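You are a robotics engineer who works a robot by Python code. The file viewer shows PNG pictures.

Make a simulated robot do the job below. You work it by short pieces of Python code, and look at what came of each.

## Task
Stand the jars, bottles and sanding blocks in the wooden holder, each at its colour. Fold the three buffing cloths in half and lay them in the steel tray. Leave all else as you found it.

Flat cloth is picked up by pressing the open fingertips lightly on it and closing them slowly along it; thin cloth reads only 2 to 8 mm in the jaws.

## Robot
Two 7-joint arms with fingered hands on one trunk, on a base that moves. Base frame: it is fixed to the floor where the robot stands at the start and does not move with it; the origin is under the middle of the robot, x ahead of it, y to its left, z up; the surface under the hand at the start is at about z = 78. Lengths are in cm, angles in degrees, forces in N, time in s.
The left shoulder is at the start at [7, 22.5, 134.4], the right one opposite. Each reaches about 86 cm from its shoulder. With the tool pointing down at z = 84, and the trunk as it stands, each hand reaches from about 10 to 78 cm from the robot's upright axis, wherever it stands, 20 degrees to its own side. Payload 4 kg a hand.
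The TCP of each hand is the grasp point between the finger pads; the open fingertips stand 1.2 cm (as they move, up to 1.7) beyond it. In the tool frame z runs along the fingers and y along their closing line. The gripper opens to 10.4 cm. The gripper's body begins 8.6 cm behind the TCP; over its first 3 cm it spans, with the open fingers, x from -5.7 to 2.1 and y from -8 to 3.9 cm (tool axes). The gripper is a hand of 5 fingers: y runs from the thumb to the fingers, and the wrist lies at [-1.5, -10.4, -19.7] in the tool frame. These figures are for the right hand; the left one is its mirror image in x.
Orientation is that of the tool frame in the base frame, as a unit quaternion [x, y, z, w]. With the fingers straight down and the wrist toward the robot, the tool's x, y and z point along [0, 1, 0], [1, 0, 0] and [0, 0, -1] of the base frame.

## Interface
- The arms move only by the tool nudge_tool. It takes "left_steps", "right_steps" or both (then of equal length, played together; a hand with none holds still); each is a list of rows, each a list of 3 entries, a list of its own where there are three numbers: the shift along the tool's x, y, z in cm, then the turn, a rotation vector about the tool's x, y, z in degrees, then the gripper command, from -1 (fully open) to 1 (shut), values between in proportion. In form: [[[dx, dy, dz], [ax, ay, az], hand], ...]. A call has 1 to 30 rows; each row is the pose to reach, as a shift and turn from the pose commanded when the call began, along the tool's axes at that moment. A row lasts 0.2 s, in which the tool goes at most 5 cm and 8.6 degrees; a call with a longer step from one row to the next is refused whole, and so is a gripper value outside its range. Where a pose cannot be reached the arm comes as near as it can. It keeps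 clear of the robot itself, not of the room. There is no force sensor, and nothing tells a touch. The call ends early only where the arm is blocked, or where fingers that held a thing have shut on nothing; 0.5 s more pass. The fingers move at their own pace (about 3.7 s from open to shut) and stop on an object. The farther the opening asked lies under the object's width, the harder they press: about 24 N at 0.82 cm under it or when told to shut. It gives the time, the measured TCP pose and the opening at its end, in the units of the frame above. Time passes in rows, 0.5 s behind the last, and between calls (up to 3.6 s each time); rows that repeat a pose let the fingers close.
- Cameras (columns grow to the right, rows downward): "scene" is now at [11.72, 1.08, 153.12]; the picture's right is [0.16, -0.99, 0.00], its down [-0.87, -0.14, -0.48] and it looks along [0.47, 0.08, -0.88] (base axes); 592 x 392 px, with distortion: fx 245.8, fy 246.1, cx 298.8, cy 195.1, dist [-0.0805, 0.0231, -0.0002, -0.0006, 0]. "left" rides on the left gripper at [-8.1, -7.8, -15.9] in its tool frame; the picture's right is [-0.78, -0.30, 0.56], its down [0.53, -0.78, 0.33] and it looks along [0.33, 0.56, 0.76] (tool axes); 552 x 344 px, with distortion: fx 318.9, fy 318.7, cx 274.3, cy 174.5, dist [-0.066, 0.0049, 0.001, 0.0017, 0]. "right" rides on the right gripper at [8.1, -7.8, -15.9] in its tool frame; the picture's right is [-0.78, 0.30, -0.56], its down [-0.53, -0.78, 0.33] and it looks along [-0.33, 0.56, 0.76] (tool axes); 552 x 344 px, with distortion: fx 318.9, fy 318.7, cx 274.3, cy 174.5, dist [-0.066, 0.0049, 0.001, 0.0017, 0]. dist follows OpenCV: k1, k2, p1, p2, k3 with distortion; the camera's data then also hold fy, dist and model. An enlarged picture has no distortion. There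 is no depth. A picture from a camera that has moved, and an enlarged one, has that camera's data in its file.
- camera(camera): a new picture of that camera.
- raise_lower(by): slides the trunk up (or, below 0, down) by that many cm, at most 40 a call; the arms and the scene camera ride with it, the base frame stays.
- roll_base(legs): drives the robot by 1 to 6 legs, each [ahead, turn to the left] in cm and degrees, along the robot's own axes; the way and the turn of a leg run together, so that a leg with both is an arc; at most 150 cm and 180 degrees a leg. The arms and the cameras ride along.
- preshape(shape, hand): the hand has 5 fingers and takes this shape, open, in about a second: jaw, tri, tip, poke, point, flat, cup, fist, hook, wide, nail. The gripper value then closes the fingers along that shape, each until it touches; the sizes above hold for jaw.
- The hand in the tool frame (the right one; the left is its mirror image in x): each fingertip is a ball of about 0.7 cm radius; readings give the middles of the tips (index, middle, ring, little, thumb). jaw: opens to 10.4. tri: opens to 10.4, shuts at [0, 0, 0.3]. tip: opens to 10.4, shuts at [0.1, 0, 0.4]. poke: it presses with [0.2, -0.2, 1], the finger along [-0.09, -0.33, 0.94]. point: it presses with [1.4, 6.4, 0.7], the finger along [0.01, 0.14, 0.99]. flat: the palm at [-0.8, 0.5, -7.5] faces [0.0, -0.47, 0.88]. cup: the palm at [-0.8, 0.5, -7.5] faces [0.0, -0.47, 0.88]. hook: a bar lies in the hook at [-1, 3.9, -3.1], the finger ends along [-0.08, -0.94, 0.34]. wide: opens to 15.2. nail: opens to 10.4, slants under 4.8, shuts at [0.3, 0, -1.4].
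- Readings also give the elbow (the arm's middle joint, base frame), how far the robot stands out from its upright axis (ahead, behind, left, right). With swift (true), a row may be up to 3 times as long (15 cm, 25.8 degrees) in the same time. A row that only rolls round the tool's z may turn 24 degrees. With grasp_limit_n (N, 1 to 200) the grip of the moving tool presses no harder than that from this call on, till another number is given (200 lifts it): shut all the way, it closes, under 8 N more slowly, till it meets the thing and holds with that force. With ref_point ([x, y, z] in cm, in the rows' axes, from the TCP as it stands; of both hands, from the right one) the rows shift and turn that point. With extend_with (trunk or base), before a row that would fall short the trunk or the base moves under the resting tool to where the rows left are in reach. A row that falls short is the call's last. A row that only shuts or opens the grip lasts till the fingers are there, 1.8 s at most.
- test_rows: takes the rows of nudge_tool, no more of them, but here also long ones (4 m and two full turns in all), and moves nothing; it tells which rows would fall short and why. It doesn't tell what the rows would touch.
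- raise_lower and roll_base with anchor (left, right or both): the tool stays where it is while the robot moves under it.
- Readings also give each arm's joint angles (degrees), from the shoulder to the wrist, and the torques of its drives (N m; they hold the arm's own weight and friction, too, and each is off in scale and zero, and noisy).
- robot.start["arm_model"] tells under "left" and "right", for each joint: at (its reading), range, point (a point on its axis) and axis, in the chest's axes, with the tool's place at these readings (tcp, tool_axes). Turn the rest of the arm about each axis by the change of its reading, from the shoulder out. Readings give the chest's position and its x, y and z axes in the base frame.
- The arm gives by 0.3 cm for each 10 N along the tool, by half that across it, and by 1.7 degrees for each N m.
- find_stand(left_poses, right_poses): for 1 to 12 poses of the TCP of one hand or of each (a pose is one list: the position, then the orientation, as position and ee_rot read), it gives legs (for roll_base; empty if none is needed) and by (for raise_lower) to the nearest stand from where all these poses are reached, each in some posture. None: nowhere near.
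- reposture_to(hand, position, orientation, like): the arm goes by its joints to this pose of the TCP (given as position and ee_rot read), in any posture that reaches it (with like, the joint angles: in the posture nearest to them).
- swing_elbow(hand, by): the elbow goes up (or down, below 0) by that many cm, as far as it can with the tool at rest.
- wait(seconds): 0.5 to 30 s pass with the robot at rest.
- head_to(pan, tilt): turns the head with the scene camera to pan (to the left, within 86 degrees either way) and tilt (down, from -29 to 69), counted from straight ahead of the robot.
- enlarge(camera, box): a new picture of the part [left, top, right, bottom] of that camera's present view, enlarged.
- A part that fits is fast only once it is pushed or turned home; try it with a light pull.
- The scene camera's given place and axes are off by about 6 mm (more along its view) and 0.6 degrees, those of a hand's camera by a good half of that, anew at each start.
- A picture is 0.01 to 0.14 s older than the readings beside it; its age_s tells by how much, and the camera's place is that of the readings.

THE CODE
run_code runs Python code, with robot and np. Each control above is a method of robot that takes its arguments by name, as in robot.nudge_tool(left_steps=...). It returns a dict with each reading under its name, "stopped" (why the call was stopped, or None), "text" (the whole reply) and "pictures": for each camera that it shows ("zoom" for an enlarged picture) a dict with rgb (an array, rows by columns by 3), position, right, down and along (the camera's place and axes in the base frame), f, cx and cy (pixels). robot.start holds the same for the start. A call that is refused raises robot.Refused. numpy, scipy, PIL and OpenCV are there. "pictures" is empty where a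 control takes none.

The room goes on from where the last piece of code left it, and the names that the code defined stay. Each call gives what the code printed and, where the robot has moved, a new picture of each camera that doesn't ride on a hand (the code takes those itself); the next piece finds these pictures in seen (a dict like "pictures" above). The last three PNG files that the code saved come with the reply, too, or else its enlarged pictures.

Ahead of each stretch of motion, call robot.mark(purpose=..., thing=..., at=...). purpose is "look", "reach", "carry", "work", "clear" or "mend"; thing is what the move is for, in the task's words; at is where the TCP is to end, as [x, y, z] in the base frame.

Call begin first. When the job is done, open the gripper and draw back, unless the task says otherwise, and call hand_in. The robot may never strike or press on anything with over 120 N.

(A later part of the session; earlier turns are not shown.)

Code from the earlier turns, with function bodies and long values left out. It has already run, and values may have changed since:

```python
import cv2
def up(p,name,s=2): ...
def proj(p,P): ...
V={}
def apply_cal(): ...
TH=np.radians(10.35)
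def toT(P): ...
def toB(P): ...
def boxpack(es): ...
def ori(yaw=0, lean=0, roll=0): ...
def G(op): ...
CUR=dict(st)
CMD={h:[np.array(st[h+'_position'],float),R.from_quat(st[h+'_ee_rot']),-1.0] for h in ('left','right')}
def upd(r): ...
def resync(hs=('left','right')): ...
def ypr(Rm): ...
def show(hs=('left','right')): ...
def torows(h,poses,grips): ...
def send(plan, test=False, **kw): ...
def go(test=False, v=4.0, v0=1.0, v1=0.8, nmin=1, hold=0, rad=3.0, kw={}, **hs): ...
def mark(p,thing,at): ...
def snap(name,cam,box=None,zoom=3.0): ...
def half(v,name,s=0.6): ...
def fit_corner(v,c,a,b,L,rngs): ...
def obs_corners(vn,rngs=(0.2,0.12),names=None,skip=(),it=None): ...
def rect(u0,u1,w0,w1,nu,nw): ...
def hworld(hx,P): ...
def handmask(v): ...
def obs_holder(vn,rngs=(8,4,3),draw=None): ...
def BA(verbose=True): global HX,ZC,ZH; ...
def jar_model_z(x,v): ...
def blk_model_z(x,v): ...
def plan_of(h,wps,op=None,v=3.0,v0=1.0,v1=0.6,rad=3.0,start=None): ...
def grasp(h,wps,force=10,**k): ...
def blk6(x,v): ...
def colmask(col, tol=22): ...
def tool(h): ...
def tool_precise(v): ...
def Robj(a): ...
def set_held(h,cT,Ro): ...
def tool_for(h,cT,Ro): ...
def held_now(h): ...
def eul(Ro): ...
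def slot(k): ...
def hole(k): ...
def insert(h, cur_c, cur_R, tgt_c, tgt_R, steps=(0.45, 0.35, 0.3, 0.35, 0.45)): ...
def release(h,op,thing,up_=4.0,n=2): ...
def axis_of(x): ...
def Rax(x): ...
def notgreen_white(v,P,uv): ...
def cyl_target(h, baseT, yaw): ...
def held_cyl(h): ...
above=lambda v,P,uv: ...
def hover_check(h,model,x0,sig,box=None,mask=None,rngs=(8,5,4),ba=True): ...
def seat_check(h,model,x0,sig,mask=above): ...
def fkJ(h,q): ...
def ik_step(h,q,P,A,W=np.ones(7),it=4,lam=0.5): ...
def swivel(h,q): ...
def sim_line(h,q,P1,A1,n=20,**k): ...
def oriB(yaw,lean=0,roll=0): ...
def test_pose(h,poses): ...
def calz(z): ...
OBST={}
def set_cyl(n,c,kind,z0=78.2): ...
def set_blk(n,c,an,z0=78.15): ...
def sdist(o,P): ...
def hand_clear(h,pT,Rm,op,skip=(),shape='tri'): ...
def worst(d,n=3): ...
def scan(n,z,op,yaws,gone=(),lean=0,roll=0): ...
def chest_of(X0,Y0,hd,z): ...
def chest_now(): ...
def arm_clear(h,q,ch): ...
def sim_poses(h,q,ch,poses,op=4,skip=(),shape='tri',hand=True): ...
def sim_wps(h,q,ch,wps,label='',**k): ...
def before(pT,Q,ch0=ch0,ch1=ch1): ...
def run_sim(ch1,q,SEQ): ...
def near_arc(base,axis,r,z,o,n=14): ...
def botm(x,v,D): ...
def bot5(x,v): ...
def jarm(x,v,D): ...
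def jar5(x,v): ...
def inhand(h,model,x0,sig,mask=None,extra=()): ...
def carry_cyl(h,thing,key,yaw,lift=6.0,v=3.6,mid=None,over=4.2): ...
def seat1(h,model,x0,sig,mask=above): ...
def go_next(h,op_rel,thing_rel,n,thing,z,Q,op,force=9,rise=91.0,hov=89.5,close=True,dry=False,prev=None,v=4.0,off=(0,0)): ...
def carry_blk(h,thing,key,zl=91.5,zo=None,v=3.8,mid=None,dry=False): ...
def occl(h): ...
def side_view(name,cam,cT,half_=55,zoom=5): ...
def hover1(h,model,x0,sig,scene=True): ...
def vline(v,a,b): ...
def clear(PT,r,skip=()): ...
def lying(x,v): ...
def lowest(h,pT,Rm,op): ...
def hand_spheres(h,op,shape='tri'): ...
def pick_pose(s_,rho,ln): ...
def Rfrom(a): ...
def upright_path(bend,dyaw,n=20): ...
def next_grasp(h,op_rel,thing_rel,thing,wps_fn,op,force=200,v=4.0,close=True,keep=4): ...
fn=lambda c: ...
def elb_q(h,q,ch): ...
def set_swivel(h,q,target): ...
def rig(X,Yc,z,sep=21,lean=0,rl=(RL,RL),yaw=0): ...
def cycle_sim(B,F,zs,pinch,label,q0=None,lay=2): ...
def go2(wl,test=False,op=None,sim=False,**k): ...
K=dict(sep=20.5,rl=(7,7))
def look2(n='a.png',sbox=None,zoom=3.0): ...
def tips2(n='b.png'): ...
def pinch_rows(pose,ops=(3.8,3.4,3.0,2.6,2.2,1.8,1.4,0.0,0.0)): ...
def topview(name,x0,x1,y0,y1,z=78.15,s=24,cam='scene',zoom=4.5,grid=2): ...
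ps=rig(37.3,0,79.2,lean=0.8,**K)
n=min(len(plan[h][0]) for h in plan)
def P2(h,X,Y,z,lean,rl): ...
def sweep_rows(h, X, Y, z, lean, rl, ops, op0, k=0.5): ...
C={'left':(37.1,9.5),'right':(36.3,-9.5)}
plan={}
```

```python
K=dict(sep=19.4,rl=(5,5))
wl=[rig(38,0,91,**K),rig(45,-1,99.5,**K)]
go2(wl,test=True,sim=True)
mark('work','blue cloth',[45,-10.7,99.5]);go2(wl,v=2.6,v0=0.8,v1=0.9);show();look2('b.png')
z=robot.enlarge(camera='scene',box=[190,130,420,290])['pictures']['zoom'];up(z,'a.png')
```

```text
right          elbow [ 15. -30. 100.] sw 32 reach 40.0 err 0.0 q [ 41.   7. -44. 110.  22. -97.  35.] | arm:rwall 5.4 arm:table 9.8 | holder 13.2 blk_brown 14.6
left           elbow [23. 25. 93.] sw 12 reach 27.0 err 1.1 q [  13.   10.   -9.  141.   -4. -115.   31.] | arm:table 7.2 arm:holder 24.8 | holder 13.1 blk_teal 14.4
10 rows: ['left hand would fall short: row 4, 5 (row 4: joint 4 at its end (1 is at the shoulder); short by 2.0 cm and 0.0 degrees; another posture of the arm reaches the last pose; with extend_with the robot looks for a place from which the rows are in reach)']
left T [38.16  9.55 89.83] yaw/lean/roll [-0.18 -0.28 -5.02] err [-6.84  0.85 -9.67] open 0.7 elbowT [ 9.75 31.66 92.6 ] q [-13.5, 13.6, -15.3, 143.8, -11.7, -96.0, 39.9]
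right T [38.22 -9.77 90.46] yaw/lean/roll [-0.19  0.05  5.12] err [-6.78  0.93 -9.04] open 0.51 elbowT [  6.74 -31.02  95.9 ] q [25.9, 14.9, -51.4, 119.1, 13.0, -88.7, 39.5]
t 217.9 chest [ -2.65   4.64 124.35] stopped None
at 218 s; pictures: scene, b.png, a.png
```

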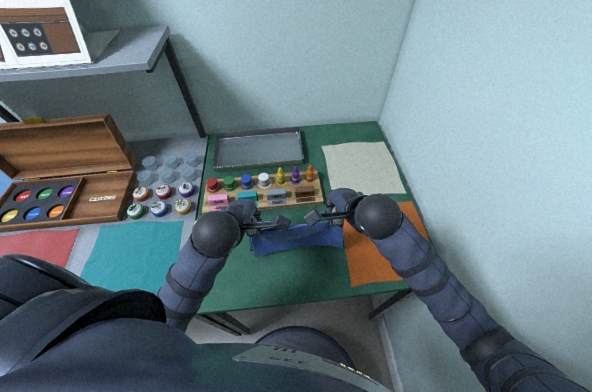

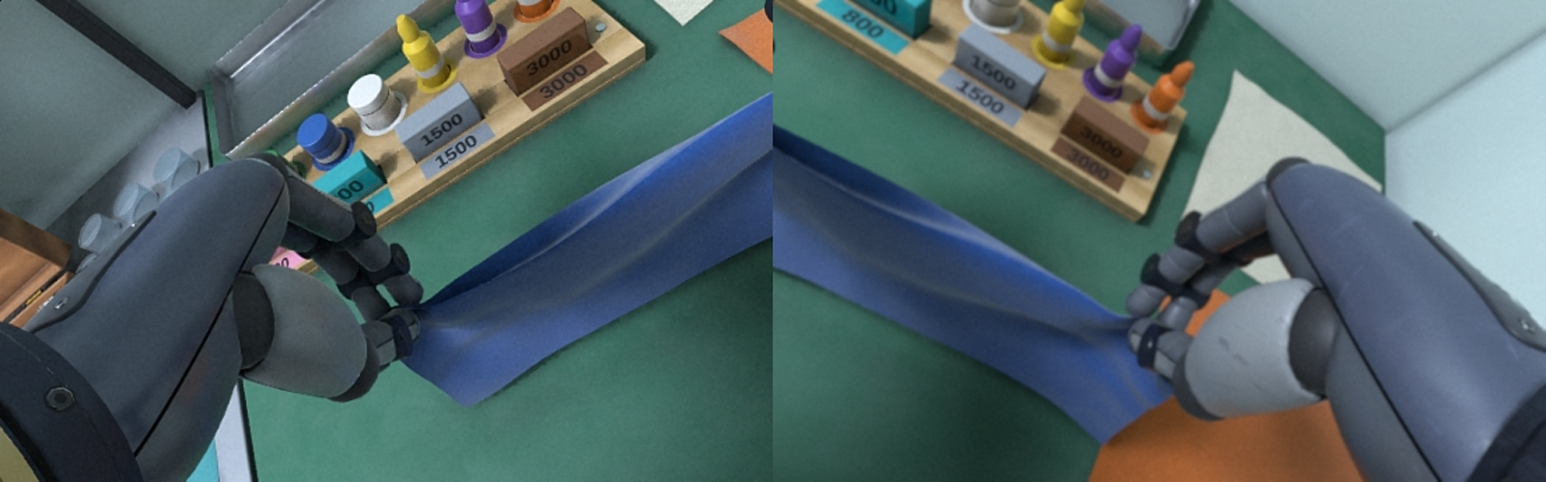

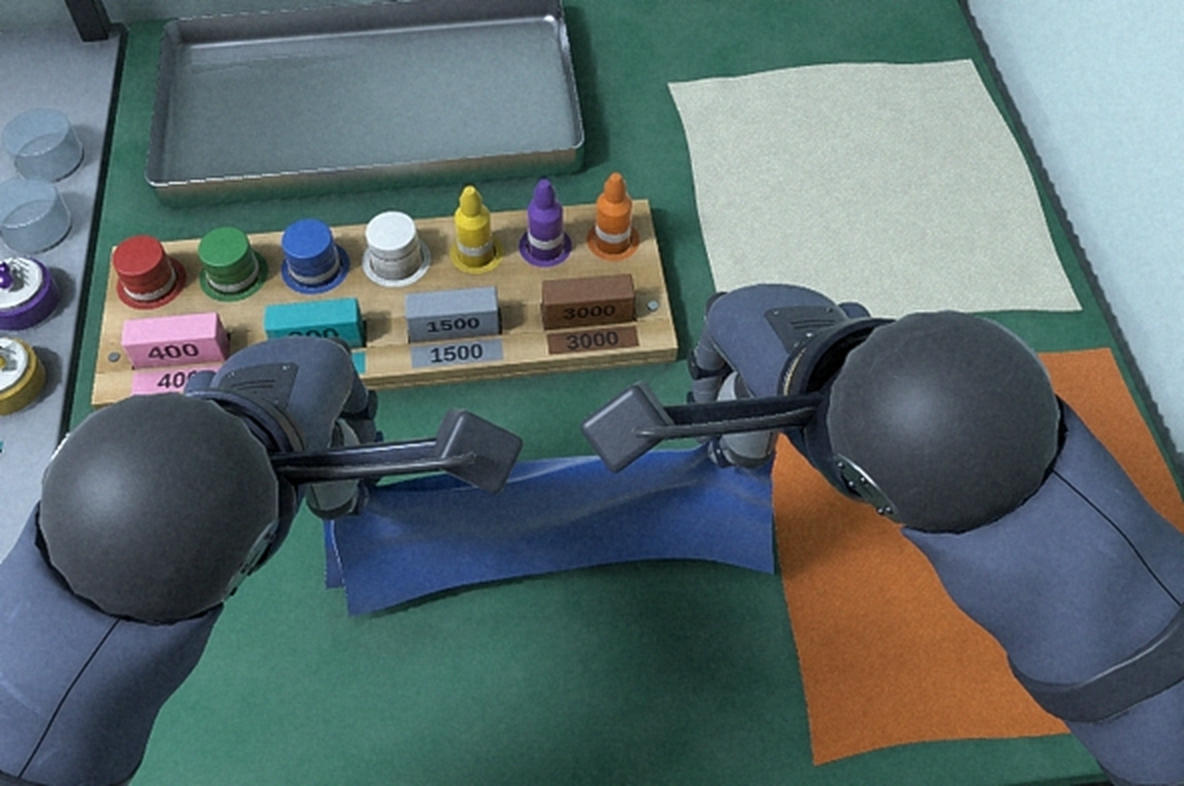

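```python
import inspect
show()
print(K)
for h in ('left','right'):
    print(h, toT(CMD[h][0]), ypr(CMD[h][1]), CMD[h][2])
```

```text
left T [38.16  9.55 89.83] yaw/lean/roll [-0.18 -0.28 -5.02] err [-6.84  0.85 -9.67] open 0.7 elbowT [ 9.75 31.66 92.6 ] q [-13.5, 13.6, -15.3, 143.8, -11.7, -96.0, 39.9]
right T [38.22 -9.77 90.46] yaw/lean/roll [-0.19  0.05  5.12] err [-6.78  0.93 -9.04] open 0.51 elbowT [  6.74 -31.02  95.9 ] q [25.9, 14.9, -51.4, 119.1, 13.0, -88.7, 39.5]
t 217.9 chest [ -2.65   4.64 124.35] stopped None
{'sep': 19.4, 'rl': (5, 5)}
left [45.   8.7 99.5] [ 0. -0. -5.] 1.0
right [ 45.  -10.7  99.5] [0. 0. 5.] 1.0
at 218 s; pictures: none, as the robot has not moved
```

```python
resync()
def send(plan,test=False,**kw):
    n=len(next(iter(plan.values()))[0])
    if test:
        idx=np.unique(np.linspace(0,n-1,min(n,30)).round().astype(int))
        r=robot.test_rows(**{h+'_steps':torows(h,[p[i] for i in idx],[g[i] for i in idx]) for h,(p,g) in plan.items()});print(n,'rows:',[l for l in r['text'].split('\n') if 'fingertips' not in l]);return r
    for a in range(0,n,30):
        r=robot.nudge_tool(**{h+'_steps':torows(h,p[a:a+30],g[a:a+30]) for h,(p,g) in plan.items()},**kw);upd(r)
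        for h,(p,g) in plan.items(): CMD[h]=[p[a:a+30][-1][0],p[a:a+30][-1][1],g[a:a+30][-1]]
        err=max(np.linalg.norm(np.array(r[h+'_position'])-CMD[h][0]) for h in plan)
        r['short']=bool(r['stopped']) or err>1.0
        if r['short']: print('STOPPED/SHORT',err,r['text']);resync(plan.keys());break
    return r
print(OBST)
p=robot.camera(camera='scene')['pictures']['scene']
from PIL import Image
Image.fromarray(p['rgb']).resize((1184,784),Image.LANCZOS).save('s.png')
look2('l2.png')
```

```text
{'jar_red': [('cyl', np.float64(60.769018943244475), np.float64(24.559434898598514), 1.7, np.float64(82.88906347929989))], 'jar_blue': [('cyl', np.float64(60.782903953143844), np.float64(13.357209078231959), 1.7, np.float64(82.88765605254403))], 'bot_purple': [('cyl', np.float64(60.81346471769166), np.float64(-2.6439848807664603), 1.2, np.float64(83.78438822945675)), ('cyl', np.float64(60.81346471769166), np.float64(-2.6439848807664603), 0.7, np.float64(86.68438822945674))], 'bot_orange': [('cyl', np.float64(60.82153253898478), np.float64(-7.444910215572373), 1.2, np.float64(83.78438822945675)), ('cyl', np.float64(60.82153253898478), np.float64(-7.444910215572373), 0.7, np.float64(86.68438822945674))], 'blk_grey': [('box', np.float64(54.766383790798926), np.float64(4.057334249754088), 90, 3, 1, 82.7)], 'blk_pink': [('box', np.float64(54.74895649287725), np.float64(22.05212882741447), 90, 3, 1, 82.7)], 'blk_brown': [('box', np.float64(54.772706793971096), np.float64(-4.942700137713759), 90, 3, 1, 82.7)], 'blk_teal': [('box', np.float64(54.74934643819036), np.float64(13.040915944853756), 90, 3, 1, 82.75)], 'jar_white': [('cyl', np.float64(60.75328011094504), np.float64(7.746541686023494), 1.7, 83.05)], 'jar_green': [('cyl', np.float64(60.74373801980251), np.float64(18.945455694656342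), 1.7, 83.05)], 'holder': [('box', 57.75, 8.54, 0, 6.5, 19, 80.0)], 'tray': [('box', 68.8, 9.6, 0, 0.1, 14.8, 81.1), ('box', 86.5, 9.6, 0, 0.15, 16, 81.1), ('box', 78, -6.4, 0, 8, 0.1, 81.1), ('box', 77.6, 25.5, 0, 9, 0.15, 81.1), ('cyl', 70, -5.2, 1.3, 81.1)], 'bot_yellow': [('cyl', np.float64(60.79991587635241), np.float64(2.1550825303205094), 1.2, np.float64(83.78648490281375)), ('cyl', np.float64(60.79991587635241), np.float64(2.1550825303205094), 0.7, np.float64(86.68648490281375))]}
at 219 s; pictures: s.png, l2.png
```

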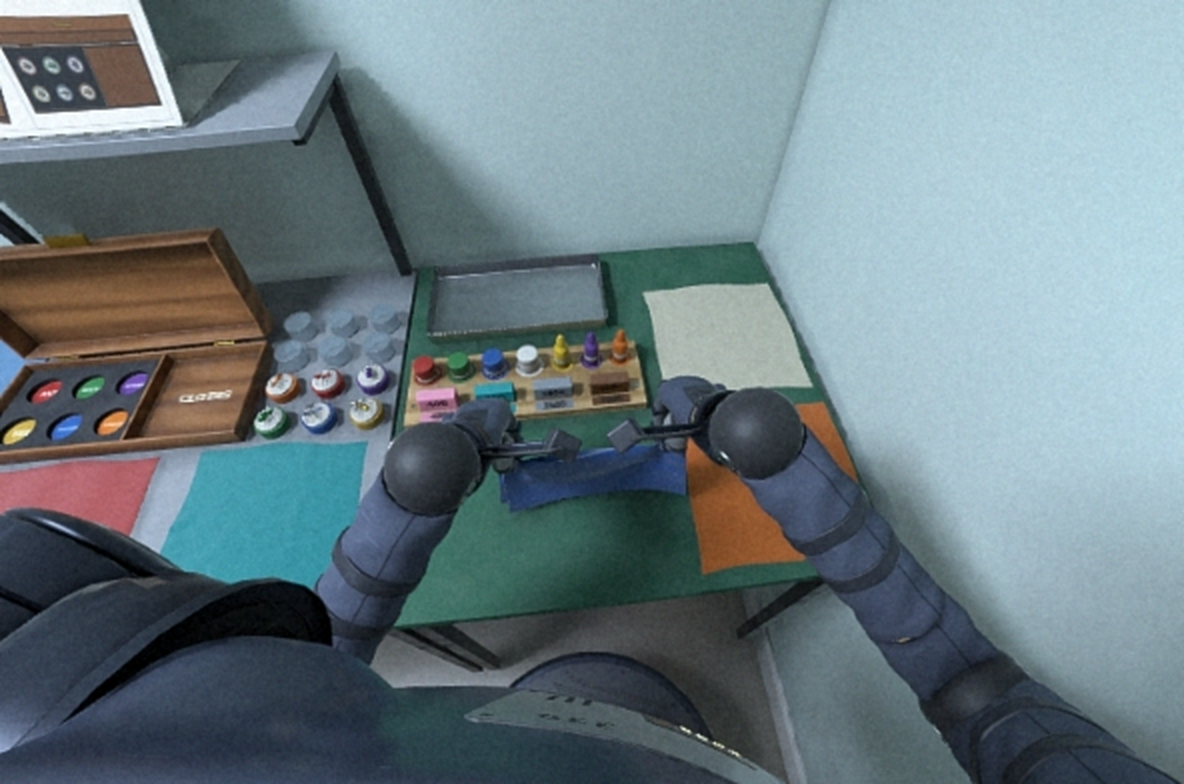

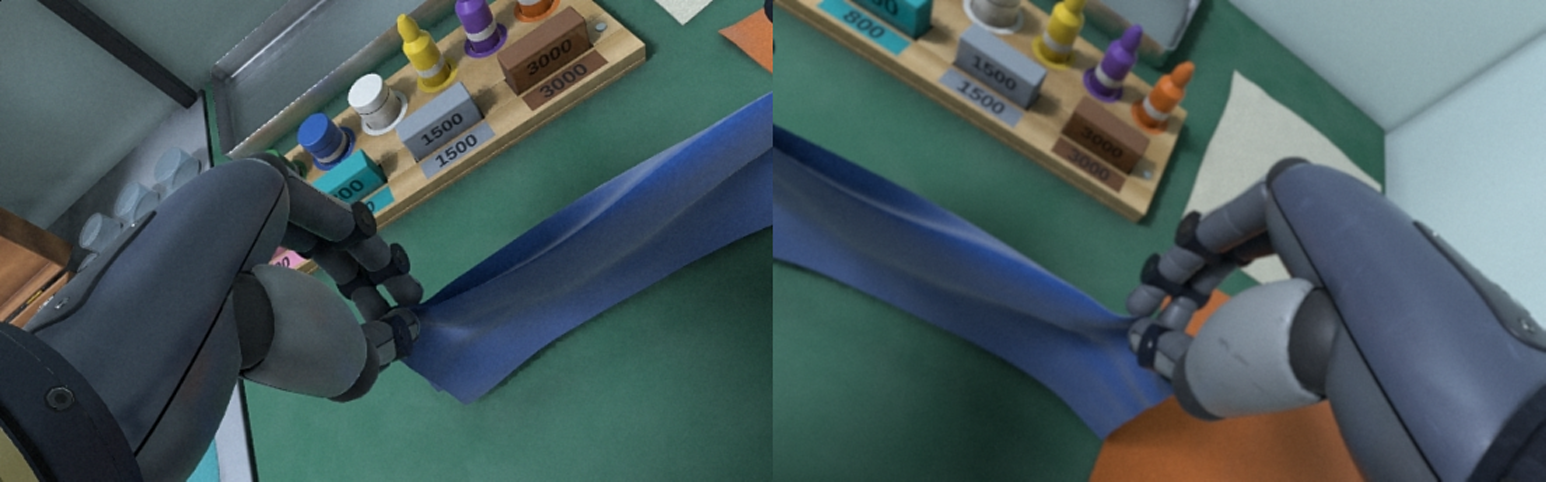

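```python
def arc_end(X0,Y0,hd,ahead,turn):
    a=np.radians(hd);t=np.radians(turn)
    if abs(t)<1e-6: return X0+ahead*np.cos(a),Y0+ahead*np.sin(a),hd
    Rr=ahead/t
    return X0+Rr*(np.sin(a+t)-np.sin(a)),Y0-Rr*(np.cos(a+t)-np.cos(a)),hd+turn
def stand():
    p,Q=chest_now();x=Q.apply([1,0,0]);pt=toT(p);return pt[0],pt[1],np.degrees(np.arctan2(x[1],x[0])-TH),pt[2]
S=stand();print(np.round(S,2));print([k for k in CUR.keys()])
F=arc_end(*S[:3],13,27);print(np.round(F,2),np.hypot(F[0]-24.8,F[1]-26.2))
chB=chest_now();chF=chest_of(*F,S[3])
for tgt in ((60,9.5,101),(62,9.5,101),(64,9.5,101)):
    e={h:before(*rig(*tgt,**K)[h],chB,chF) for h in ('left','right')}
    print(tgt,{h:(e[h][0].round(1),ypr(e[h][1]).round(1)) for h in e})
    for h in ('left','right'):
        q=sim_wps(h,np.array(CUR[h+'_joint angles']),chB,[rig(45,-2,92,**K)[h],e[h]],h,op=0.5)
        print('  elbow after',elb_q(h,q,chF).round())
        q=sim_wps(h,q,chF,[rig(68,9.5,99,**K)[h],rig(71,9.5,89.5,**K)[h],rig(80.5,9.5,80.5,**K)[h]],'lay',op=0.5)
```

```text
[ -2.65   4.64 -22.14 124.35]
['stopped', 'text', 'clock', 'left_position', 'left_ee_rot', 'left_opening', 'left_shape', 'left_fingertips', 'left_joint angles', 'left_joint torques', 'left_elbow', 'right_position', 'right_ee_rot', 'right_opening', 'right_shape', 'right_fingertips', 'right_joint angles', 'right_joint torques', 'right_elbow', 'trunk travel left (down, up)', 'robot x, y, heading', 'stands out', 'chest position', 'chest axes', 'head pan, tilt', 'pictures', 'arm_model', "left joints allow a turn about the tool's z of", "right joints allow a turn about the tool's z of", 'stopped in row 13 (right hand)', 'stopped in row 5 (right hand)', 'left hand out of reach, approached as far as the arm can']
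[10.08  2.71  4.86] 27.72122868484989
(60, 9.5, 101) {'left': (array([ 49.3,  -3.3, 101. ]), array([-27. ,  -0.1,  -5. ])), 'right': (array([ 40.5, -20.6, 101. ]), array([-27. ,  -0.1,   5. ]))}
left           elbow [29. 20. 96.] sw 14 reach 34.8 err 0.0 q [  28.    7.  -17.  122.   11. -109.   21.] | arm:table 7.3 arm:holder 20.8 | blk_grey 11.6 blk_teal 11.6
  elbow after [32. 31. 96.]
lay            elbow [ 39.  27. 102.] sw 14 reach 60.2 err 0.0 q [ 44.  -0. -19.  48.  11. -53.  11.] | arm:shelf 6.0 arm:table 11.6 | tray 3.1 shelf 5.8
right          elbow [ 12. -33.  99.] sw 32 reach 40.6 err 0.0 q [  37.   14.  -38.  122.   12. -112.   51.] | arm:rwall 3.5 arm:table 11.1 | blk_brown 12.4 holder 12.7
  elbow after [ 40. -24.  99.]
lay            elbow [ 43. -19. 102.] sw 33 reach 58.7 err 0.0 q [ 45.   6. -39.  54.  12. -56.  39.] | arm:bot_orange 8.7 arm:bot_purple 9.3 | tray 3.1 bot_purple 7.9
(62, 9.5, 101) {'left': (array([ 51.1,  -4.2, 101. ]), array([-27. ,  -0.1,  -5. ])), 'right': (array([ 42.3, -21.5, 101. ]), array([-27. ,  -0.1,   5. ]))}
left           elbow [30. 19. 97.] sw 14 reach 36.8 err 0.0 q [  30.    6.  -17.  117.   11. -107.   20.] | arm:table 7.3 arm:holder 20.5 | blk_grey 11.4 blk_teal 11.6
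  elbow after [33. 30. 97.]
lay            elbow [ 39.  27. 102.] sw 14 reach 60.2 err 0.0 q [ 44.  -0. -19.  48.  11. -53.  11.] | arm:shelf 6.0 arm:table 12.2 | tray 3.1 shelf 5.7
right          elbow [ 12. -33. 100.] sw 32 reach 40.6 err 0.0 q [  38.   14.  -37.  118.   13. -109.   49.] | arm:rwall 3.2 arm:table 11.1 | blk_brown 12.3 holder 12.7
  elbow after [ 41. -24. 100.]
lay            elbow [ 43. -19. 102.] sw 33 reach 58.7 err 0.0 q [ 45.   6. -40.  54.  12. -56.  39.] | arm:bot_orange 8.7 arm:bot_purple 9.3 | tray 3.1 bot_purple 7.9
(64, 9.5, 101) {'left': (array([ 52.9,  -5.1, 100.9]), array([-27. ,  -0.1,  -5. ])), 'right': (array([ 44. , -22.4, 101. ]), array([-27. ,  -0.1,   5. ]))}
left           elbow [31. 18. 98.] sw 14 reach 38.7 err 0.0 q [  32.    6.  -17.  113.   11. -105.   19.] | arm:table 7.3 arm:holder 20.3 | blk_grey 11.3 blk_teal 11.5
  elbow after [34. 30. 98.]
lay            elbow [ 39.  27. 102.] sw 14 reach 60.2 err 0.0 q [ 44.  -0. -19.  48.  11. -53.  11.] | arm:shelf 6.0 arm:table 12.3 | tray 3.1 shelf 5.5
right          elbow [ 13. -33. 101.] sw 32 reach 40.7 err 0.0 q [  40.   14.  -37.  114.   14. -107.   48.] | arm:rwall 3.0 arm:table 11.1 | blk_brown 12.3 holder 12.7
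  elbow after [ 41. -24. 101.]
lay            elbow [ 43. -19. 102.] sw 34 reach 58.7 err 0.0 q [ 45.   6. -40.  54.  12. -56.  39.] | arm:bot_orange 8.7 arm:bot_purple 9.3 | tray 3.1 bot_purple 7.9
at 219 s; pictures: none, as the robot has not moved
```

```python
print(CUR['robot x, y, heading'],CUR['stands out'],toT([*CUR['robot x, y, heading'][:2],0]))
LEG=[12.3,22]
F=arc_end(*S[:3],*LEG);print(np.round(F,2),np.hypot(F[0]-24.8,F[1]-26.2))
chF=chest_of(*F,S[3])
e={h:before(*rig(60,11,101,yaw=2,**K)[h],chB,chF) for h in ('left','right')}
print({h:(e[h][0].round(1),ypr(e[h][1]).round(1)) for h in e})
w1=rig(44,-2.5,92.5,yaw=-5,**K)
for h in ('left','right'):
    q=sim_wps(h,np.array(CUR[h+'_joint angles']),chB,[w1[h],e[h]],h,op=0.5)
    print('  elbow after',elb_q(h,q,chF).round())
    q=sim_wps(h,q,chF,[rig(68,9.5,99,**K)[h],rig(71,9.5,89.5,**K)[h],rig(80.5,9.5,80.5,**K)[h]],'lay',op=0.5)
r=go2([w1,e],test=True,v=2.5)
```

```text
[-3.65, 4.05, -12.0] [49.0, 27.0, 36.0, 37.0] [-2.86  4.64  0.  ]
[ 9.35  2.28 -0.14] 28.478512879555456
{'left': (array([ 50.9,   2.9, 101. ]), array([-20. ,  -0.1,  -5. ])), 'right': (array([ 44.2, -15.4, 101. ]), array([-20. ,  -0.1,   5. ]))}
left           elbow [29. 23. 96.] sw 16 reach 33.0 err 0.0 q [  25.   13.  -10.  125.   13. -110.   22.] | arm:table 7.4 arm:holder 20.8 | blk_grey 11.9 blk_teal 12.1
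  elbow after [32. 32. 96.]
lay            elbow [ 39.  27. 101.] sw 15 reach 59.0 err 0.0 q [ 41.   5. -15.  53.  11. -55.  12.] | arm:shelf 5.9 arm:table 11.2 | tray 3.1 shelf 5.6
right          elbow [ 15. -30. 100.] sw 30 reach 39.0 err 0.0 q [  40.    7.  -42.  114.   12. -108.   48.] | arm:rwall 5.4 arm:table 11.1 | blk_brown 13.8 holder 13.8
  elbow after [ 39. -23. 100.]
lay            elbow [ 43. -17. 105.] sw 32 reach 61.4 err 0.0 q [ 50.  -3. -42.  41.  12. -51.  37.] | arm:bot_orange 9.3 arm:bot_purple 9.6 | tray 3.1 bot_purple 7.9
12 rows: ['every row is in reach']
at 219 s; pictures: scene
```

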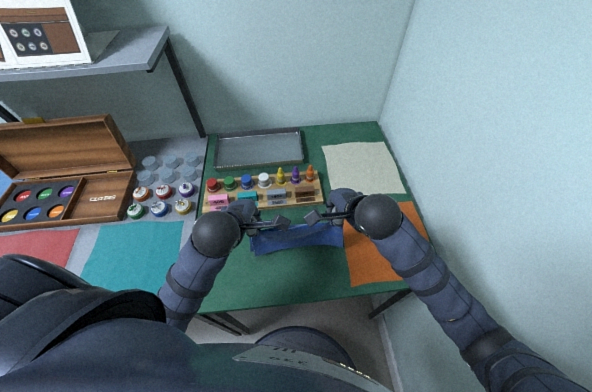

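```python
mark('carry','blue buffing cloth',[80.5,9.5,80.5])
r=go2([w1,e],v=2.5);show()
if not r['short']:
    r=robot.roll_base(legs=[LEG]);upd(r);resync();show();print(r['text'][:300])
print(np.round(stand(),2))
look2('l2.png')
```

```text
left T [ 50.74   2.93 100.99] yaw/lean/roll [-19.84   0.01  -4.96] err [-0.14  0.06  0.04] open 0.7 elbowT [29.03 23.16 95.8 ] q [25.0, 12.1, -9.7, 125.6, 12.8, -110.3, 21.6]
right T [ 44.24 -15.29 101.02] yaw/lean/roll [-19.94  -0.1    5.03] err [-0.    0.07  0.07] open 0.51 elbowT [ 15.9  -33.71 103.2 ] q [47.2, 13.1, -49.7, 113.5, 20.5, -105.0, 57.0]
t 222.1 chest [ -2.73   4.66 124.3 ] stopped None
left T [ 59.62  20.36 100.93] yaw/lean/roll [ 1.92 -0.04 -4.89] err [0. 0. 0.] open 0.7 elbowT [31.9  31.07 95.8 ] q [25.0, 12.1, -9.7, 125.6, 12.8, -110.3, 21.6]
right T [ 60.3    1.05 100.95] yaw/lean/roll [ 1.91 -0.13  4.9 ] err [0. 0. 0.] open 0.51 elbowT [ 40.6  -26.52 103.2 ] q [47.1, 13.1, -49.7, 113.4, 20.4, -104.9, 56.9]
t 224.0 chest [  9.29   2.3  124.3 ] stopped None
clock: 224.0
left_position: [54.99, 30.74, 100.93]
left_ee_rot: [0.627, 0.778, -0.027, 0.033]
left_opening: 0.7
left_shape: tri
left_fingertips: [[-0.83, 0.97, 0.34], [0.88, 0.74, 0.32], [2.54, -0.46, -6.49], [3.79, -0.49, -6.98], [-0.11, -0.53, 0.08]]
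left_joint angles: [25.0, 12.1, -9.7, 125.6, 12
[  9.29   2.3   -0.54 124.3 ]
at 224 s; pictures: scene, l2.png
```

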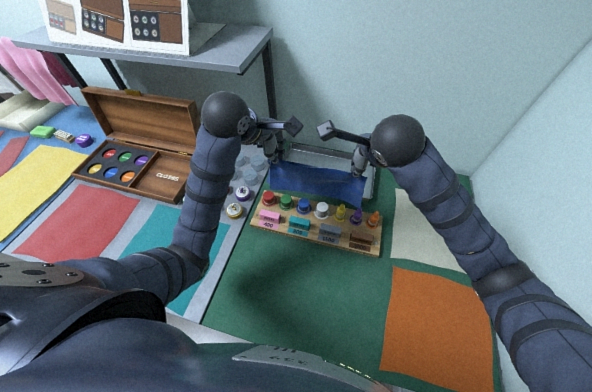

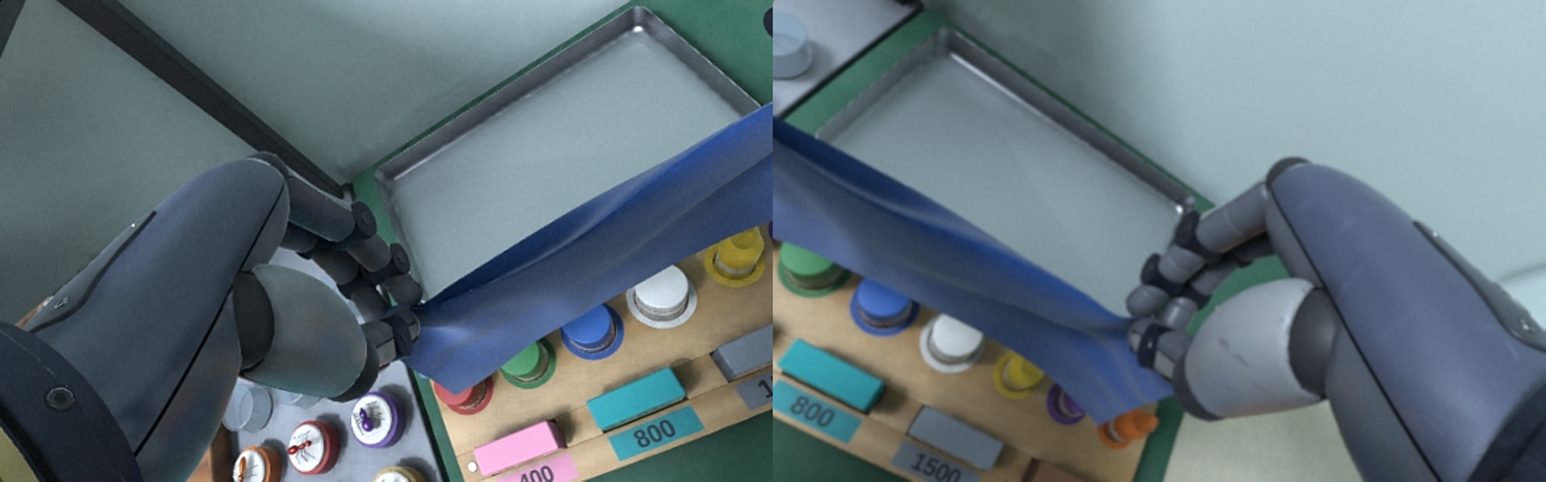

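```python
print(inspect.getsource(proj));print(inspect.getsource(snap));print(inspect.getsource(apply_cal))
def overlay(cam,polys,name,z=2.0,box=None):
    V['ov']=robot.camera(camera=cam)['pictures'][cam];apply_cal();p=V['ov']
    im=cv2.resize(p['rgb'].astype(np.uint8),None,fx=z,fy=z,interpolation=cv2.INTER_CUBIC)
    for pl in polys:
        pl=np.array(pl,float);pts=np.vstack([np.linspace(pl[i],pl[i+1],20) for i in range(len(pl)-1)])
        uv=(proj(p,toB(pts))+0.5)*z-0.5
        for u in uv: cv2.circle(im,(int(round(u[0])),int(round(u[1]))),1,(255,0,0),-1)
    Image.fromarray(im).save(name)
TRAY=[[68.7,-6.5,81.1],[86.7,-6.5,81.1],[86.7,25.5,81.1],[68.7,25.5,81.1],[68.7,-6.5,81.1]]
HOLD=[[51.3,-10.5,79.84],[64.3,-10.5,79.84],[64.3,27.5,79.84],[51.3,27.5,79.84],[51.3,-10.5,79.84]]
overlay('left',[TRAY,HOLD],'ol.png');overlay('right',[TRAY,HOLD],'or.png')
```

```text
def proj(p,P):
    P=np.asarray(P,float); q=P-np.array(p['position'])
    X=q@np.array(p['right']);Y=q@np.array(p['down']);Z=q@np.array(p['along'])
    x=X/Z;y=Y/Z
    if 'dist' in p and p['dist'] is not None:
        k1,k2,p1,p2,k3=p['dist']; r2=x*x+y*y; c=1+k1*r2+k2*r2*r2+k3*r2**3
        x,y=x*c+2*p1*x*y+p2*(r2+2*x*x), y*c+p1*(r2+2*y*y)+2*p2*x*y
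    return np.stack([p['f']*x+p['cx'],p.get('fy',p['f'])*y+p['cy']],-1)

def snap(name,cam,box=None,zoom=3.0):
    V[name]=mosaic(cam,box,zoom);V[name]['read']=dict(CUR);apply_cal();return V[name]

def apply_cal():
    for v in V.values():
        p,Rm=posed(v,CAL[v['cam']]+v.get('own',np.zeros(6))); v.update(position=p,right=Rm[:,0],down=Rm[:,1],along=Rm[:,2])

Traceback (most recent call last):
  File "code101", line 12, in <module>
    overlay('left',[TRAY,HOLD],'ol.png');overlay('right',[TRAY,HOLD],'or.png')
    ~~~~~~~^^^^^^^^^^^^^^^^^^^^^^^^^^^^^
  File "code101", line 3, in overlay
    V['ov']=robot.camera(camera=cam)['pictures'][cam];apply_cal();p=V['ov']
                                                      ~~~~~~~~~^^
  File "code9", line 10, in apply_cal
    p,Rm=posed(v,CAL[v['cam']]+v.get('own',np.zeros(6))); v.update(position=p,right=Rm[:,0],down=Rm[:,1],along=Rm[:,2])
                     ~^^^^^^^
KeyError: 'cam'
at 226 s; pictures: none, as the robot has not moved
```

```python
del V['ov']
def overlay(cam,polys,name,z=2.0,box=None):
    p=snap('ov',cam,box,z)
    im=np.ascontiguousarray(p['rgb'].astype(np.uint8)).copy()
    for pl in polys:
        pl=np.array(pl,float);pts=np.vstack([np.linspace(pl[i],pl[i+1],20) for i in range(len(pl)-1)])
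        uv=proj(p,toB(pts))
        for u in uv: cv2.circle(im,(int(round(u[0])),int(round(u[1]))),1,(255,0,0),-1)
    Image.fromarray(im).save(name)
overlay('left',[TRAY,HOLD],'ol.png');overlay('right',[TRAY,HOLD],'or.png')
```

```text
at 226 s; pictures: ol.png, or.png
```

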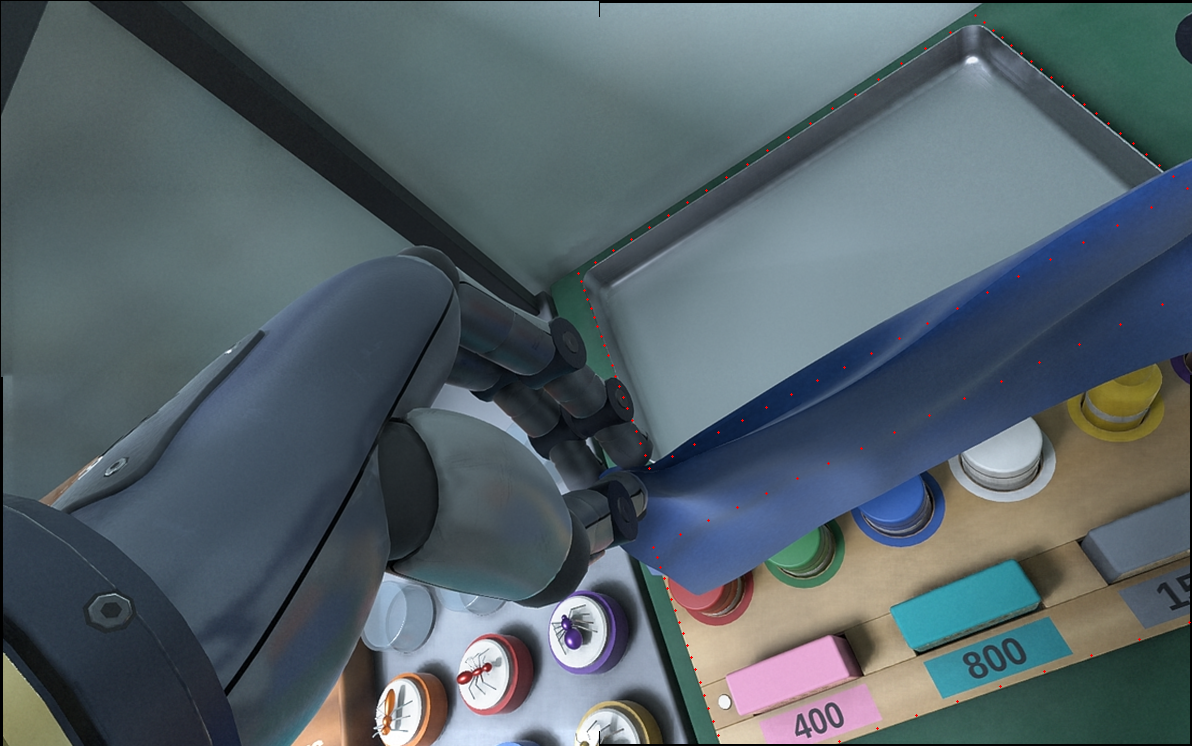

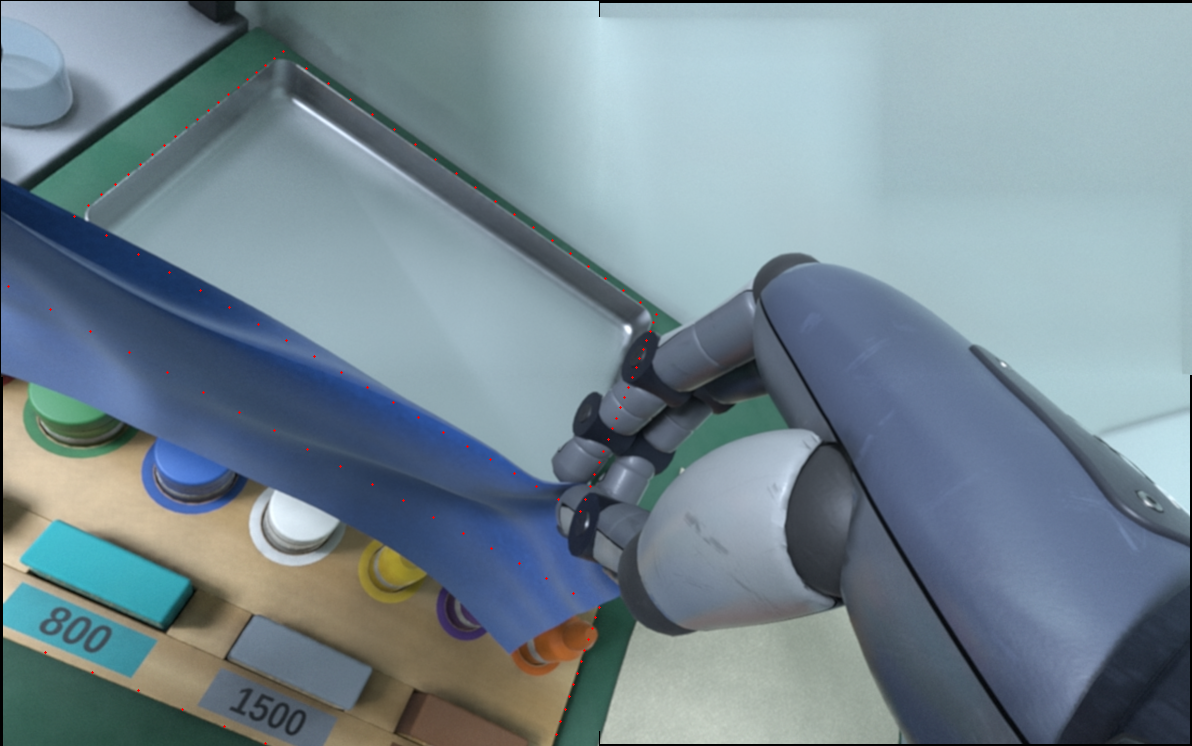

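```python
W=[rig(67.5,9.5,98,**K),rig(70.3,9.5,90.3,**K),rig(78,9.5,83,**K),rig(81.5,9.5,80.8,**K)]
r=go2(W,test=True,sim=True,v=2.0)
if 'every row is in reach' in r['text']:
    r=go2(W,v=2.0);show()
    look2('l2.png');topview('tv.png',62,92,-12,31,z=78.5)
```

```text
right          elbow [ 44. -17. 107.] sw 42 reach 62.3 err 0.0 q [ 56.  -3. -51.  34.  21. -47.  39.] | arm:rwall 9.7 arm:bot_orange 10.2 | tray 2.4 bwall 6.9
left           elbow [ 40.  27. 101.] sw 14 reach 59.6 err 0.0 q [ 43.   5. -14.  50.  11. -54.  11.] | arm:shelf 5.9 arm:table 11.1 | tray 2.3 shelf 5.9
18 rows: ['every row is in reach']
left T [81.34 19.09 80.93] yaw/lean/roll [ 0.13  0.03 -5.05] err [-0.16 -0.11  0.13] open 0.7 elbowT [ 40.61  28.67 102.2 ] q [44.2, 8.8, -24.7, 50.5, 17.9, -53.2, 16.7]
right T [81.43 -0.25 80.85] yaw/lean/roll [-0.04 -0.12  4.98] err [-0.07 -0.05  0.05] open 0.51 elbowT [ 43.93 -17.17 107.1 ] q [56.2, -3.1, -53.1, 33.9, 22.2, -46.8, 39.9]
t 230.5 chest [  9.16   2.24 124.38] stopped None
at 231 s; pictures: scene, l2.png, tv.png
```

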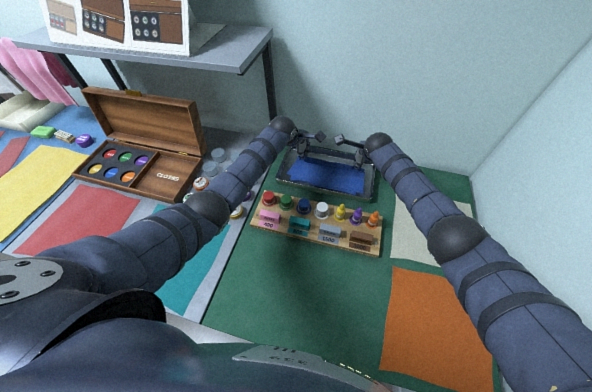

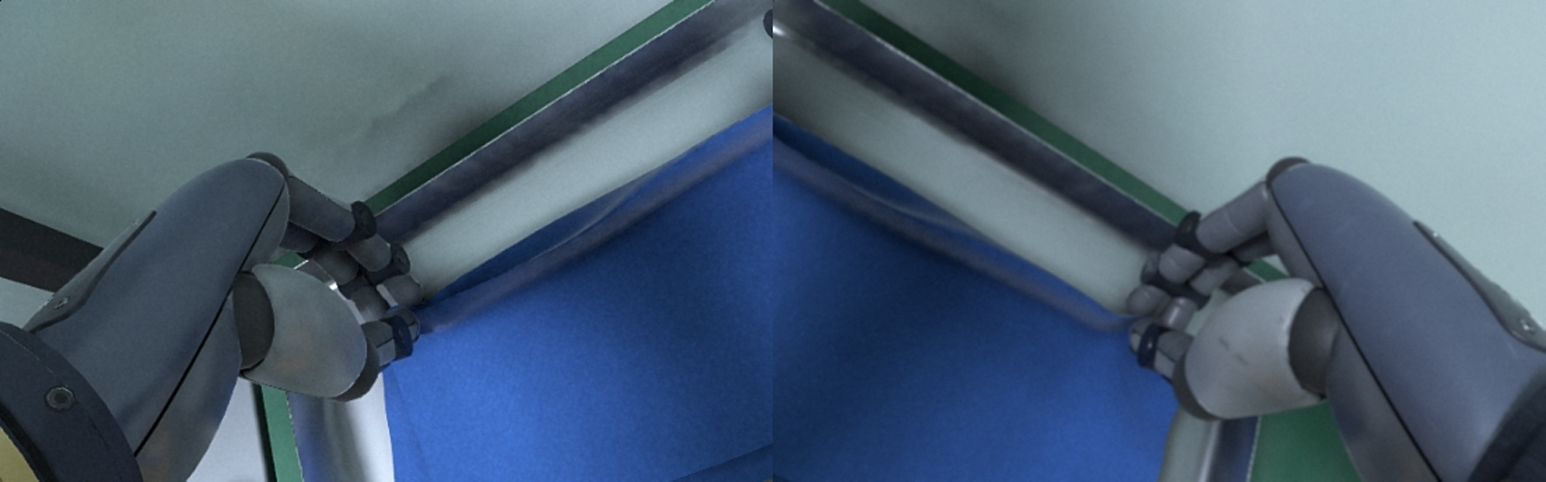

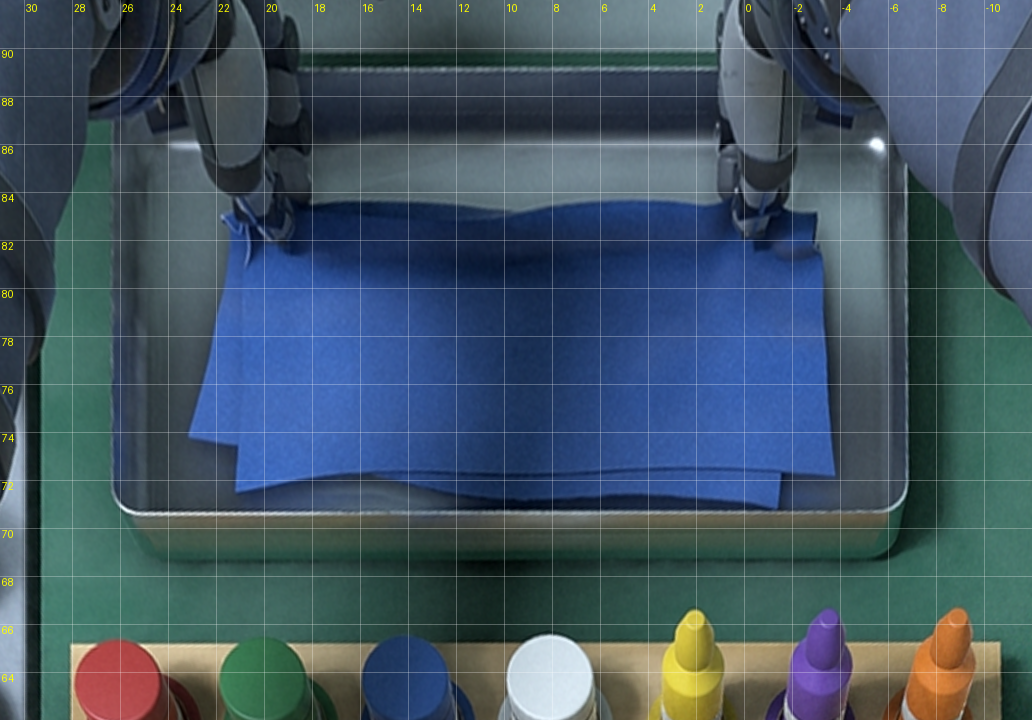

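```python
def rigs_rows(keys,hs=('left','right'),K_=None):
    # keys: list of (X,Yc,z,lean,op) -> one row each
    K_=K_ or K;plan={}
    for h in hs:
        ps=[rig(X,Y,z,lean=l,**K_)[h] for X,Y,z,l,o in keys]
        plan[h]=([(toB(p),Q) for p,Q in ps],[G(k[4]) for k in keys])
    return plan
keys=[(81.55,9.5,80.7,0,1.8),(81.7,9.5,80.6,2,1.8),(81.9,9.5,80.6,4,1.8),(82.2,9.5,80.6,7,1.8),(82.7,9.5,80.9,11,1.8),(83.2,9.5,81.6,15,1.8),(83.4,9.5,82.8,18,1.8),(83.0,9.5,84.0,20,1.8),(82.2,9.5,84.5,20,1.8)]
for k in keys:
    g=rig(*k[:3],lean=k[3],**K)
    print(k,[worst(hand_clear(h,g[h][0],g[h][1],k[4],(),'tri'),2) for h in g])
r=send(rigs_rows(keys),test=True)
```

```text
(81.55, 9.5, 80.7, 0, 1.8) ['tray 1.8 bwall 6.9', 'tray 1.8 bwall 6.9']
(81.7, 9.5, 80.6, 2, 1.8) ['tray 1.7 bwall 7.0', 'tray 1.7 bwall 7.0']
(81.9, 9.5, 80.6, 4, 1.8) ['tray 1.5 bwall 6.9', 'tray 1.5 bwall 6.9']
(82.2, 9.5, 80.6, 7, 1.8) ['tray 1.4 bwall 6.8', 'tray 1.4 bwall 6.8']
(82.7, 9.5, 80.9, 11, 1.8) ['tray 1.2 bwall 6.6', 'tray 1.2 bwall 6.6']
(83.2, 9.5, 81.6, 15, 1.8) ['tray 0.9 bwall 6.4', 'tray 0.9 bwall 6.4']
(83.4, 9.5, 82.8, 18, 1.8) ['tray 1.5 bwall 6.5', 'tray 1.5 bwall 6.5']
(83.0, 9.5, 84.0, 20, 1.8) ['tray 2.8 bwall 7.0', 'tray 2.8 bwall 7.0']
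(82.2, 9.5, 84.5, 20, 1.8) ['tray 3.7 bwall 7.8', 'tray 3.7 bwall 7.8']
9 rows: ['every row is in reach']
at 231 s; pictures: scene
```

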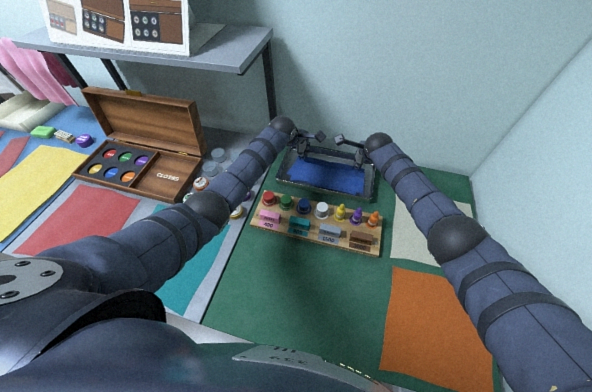

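```python
mark('clear','blue buffing cloth',[82.2,9.5,84.5])
r=send(rigs_rows(keys));show()
look2('l2.png');topview('tv.png',64,92,-10,29,z=78.4,s=28)
```

```text
left T [82.12 19.14 84.57] yaw/lean/roll [ 0.07 20.01 -4.98] err [-0.08 -0.06  0.07] open 1.76 elbowT [35.71 30.78 98.2 ] q [33.3, 12.3, -24.5, 68.5, 3.8, -40.7, 28.9]
right T [82.11 -0.3  84.54] yaw/lean/roll [-0.27 20.02  5.24] err [-0.09 -0.1   0.04] open 1.73 elbowT [ 41.47 -22.31 103.3 ] q [48.8, 6.1, -59.4, 57.2, -3.5, -45.2, 66.1]
t 232.9 chest [  9.21   2.26 124.29] stopped None
at 233 s; pictures: scene, l2.png, tv.png
```

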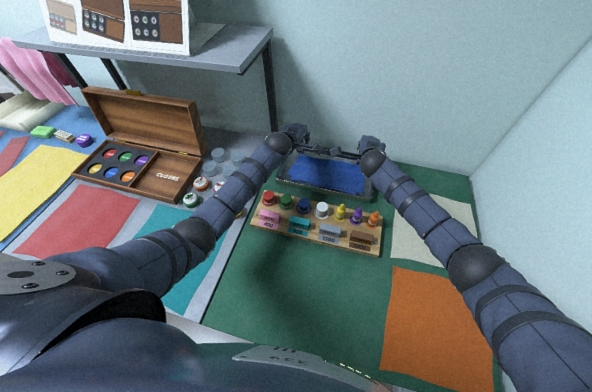

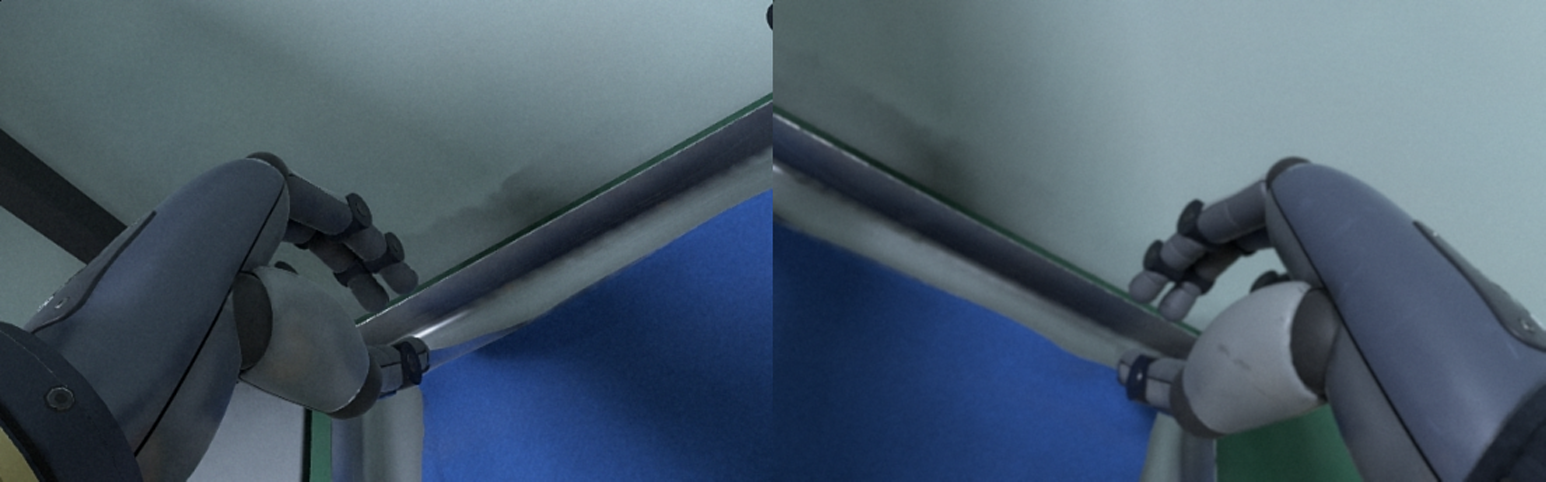

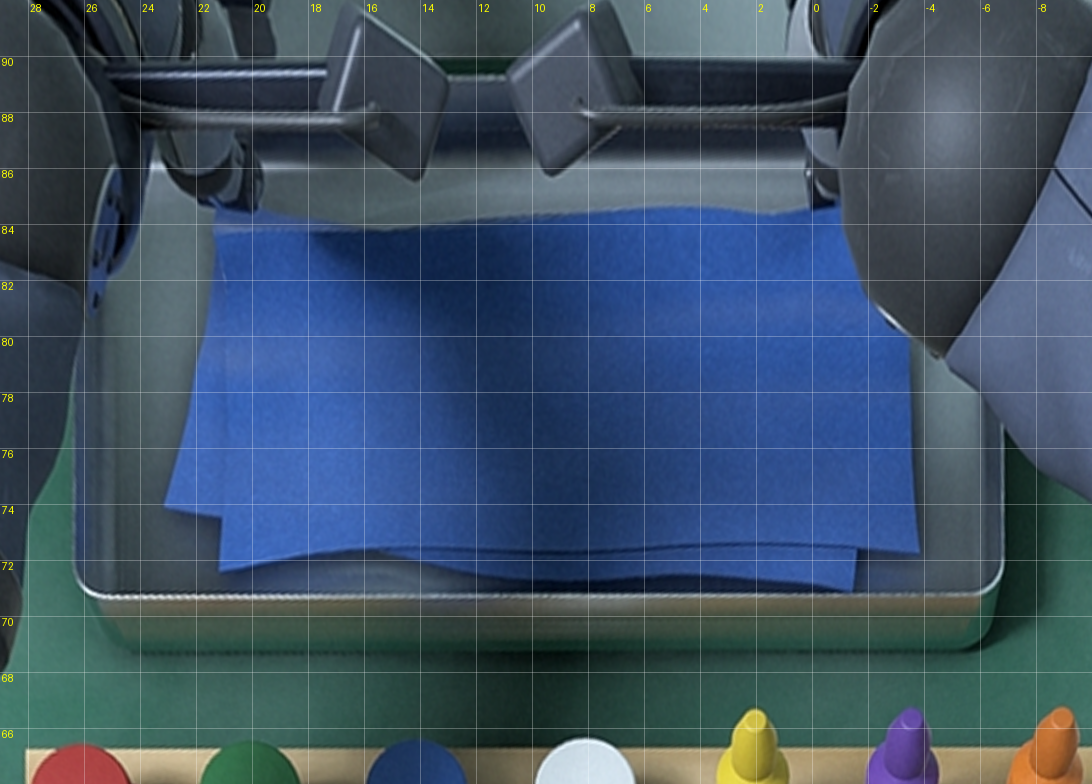

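```python
p=snap('a','left',[260,200,420,344],3.5);Image.fromarray(p['rgb']).save('a.png')
topview('tv.png',78,88,12,26,z=78.4,s=70,zoom=6,grid=1)
```

```text
at 233 s; pictures: a.png, tv.png
```

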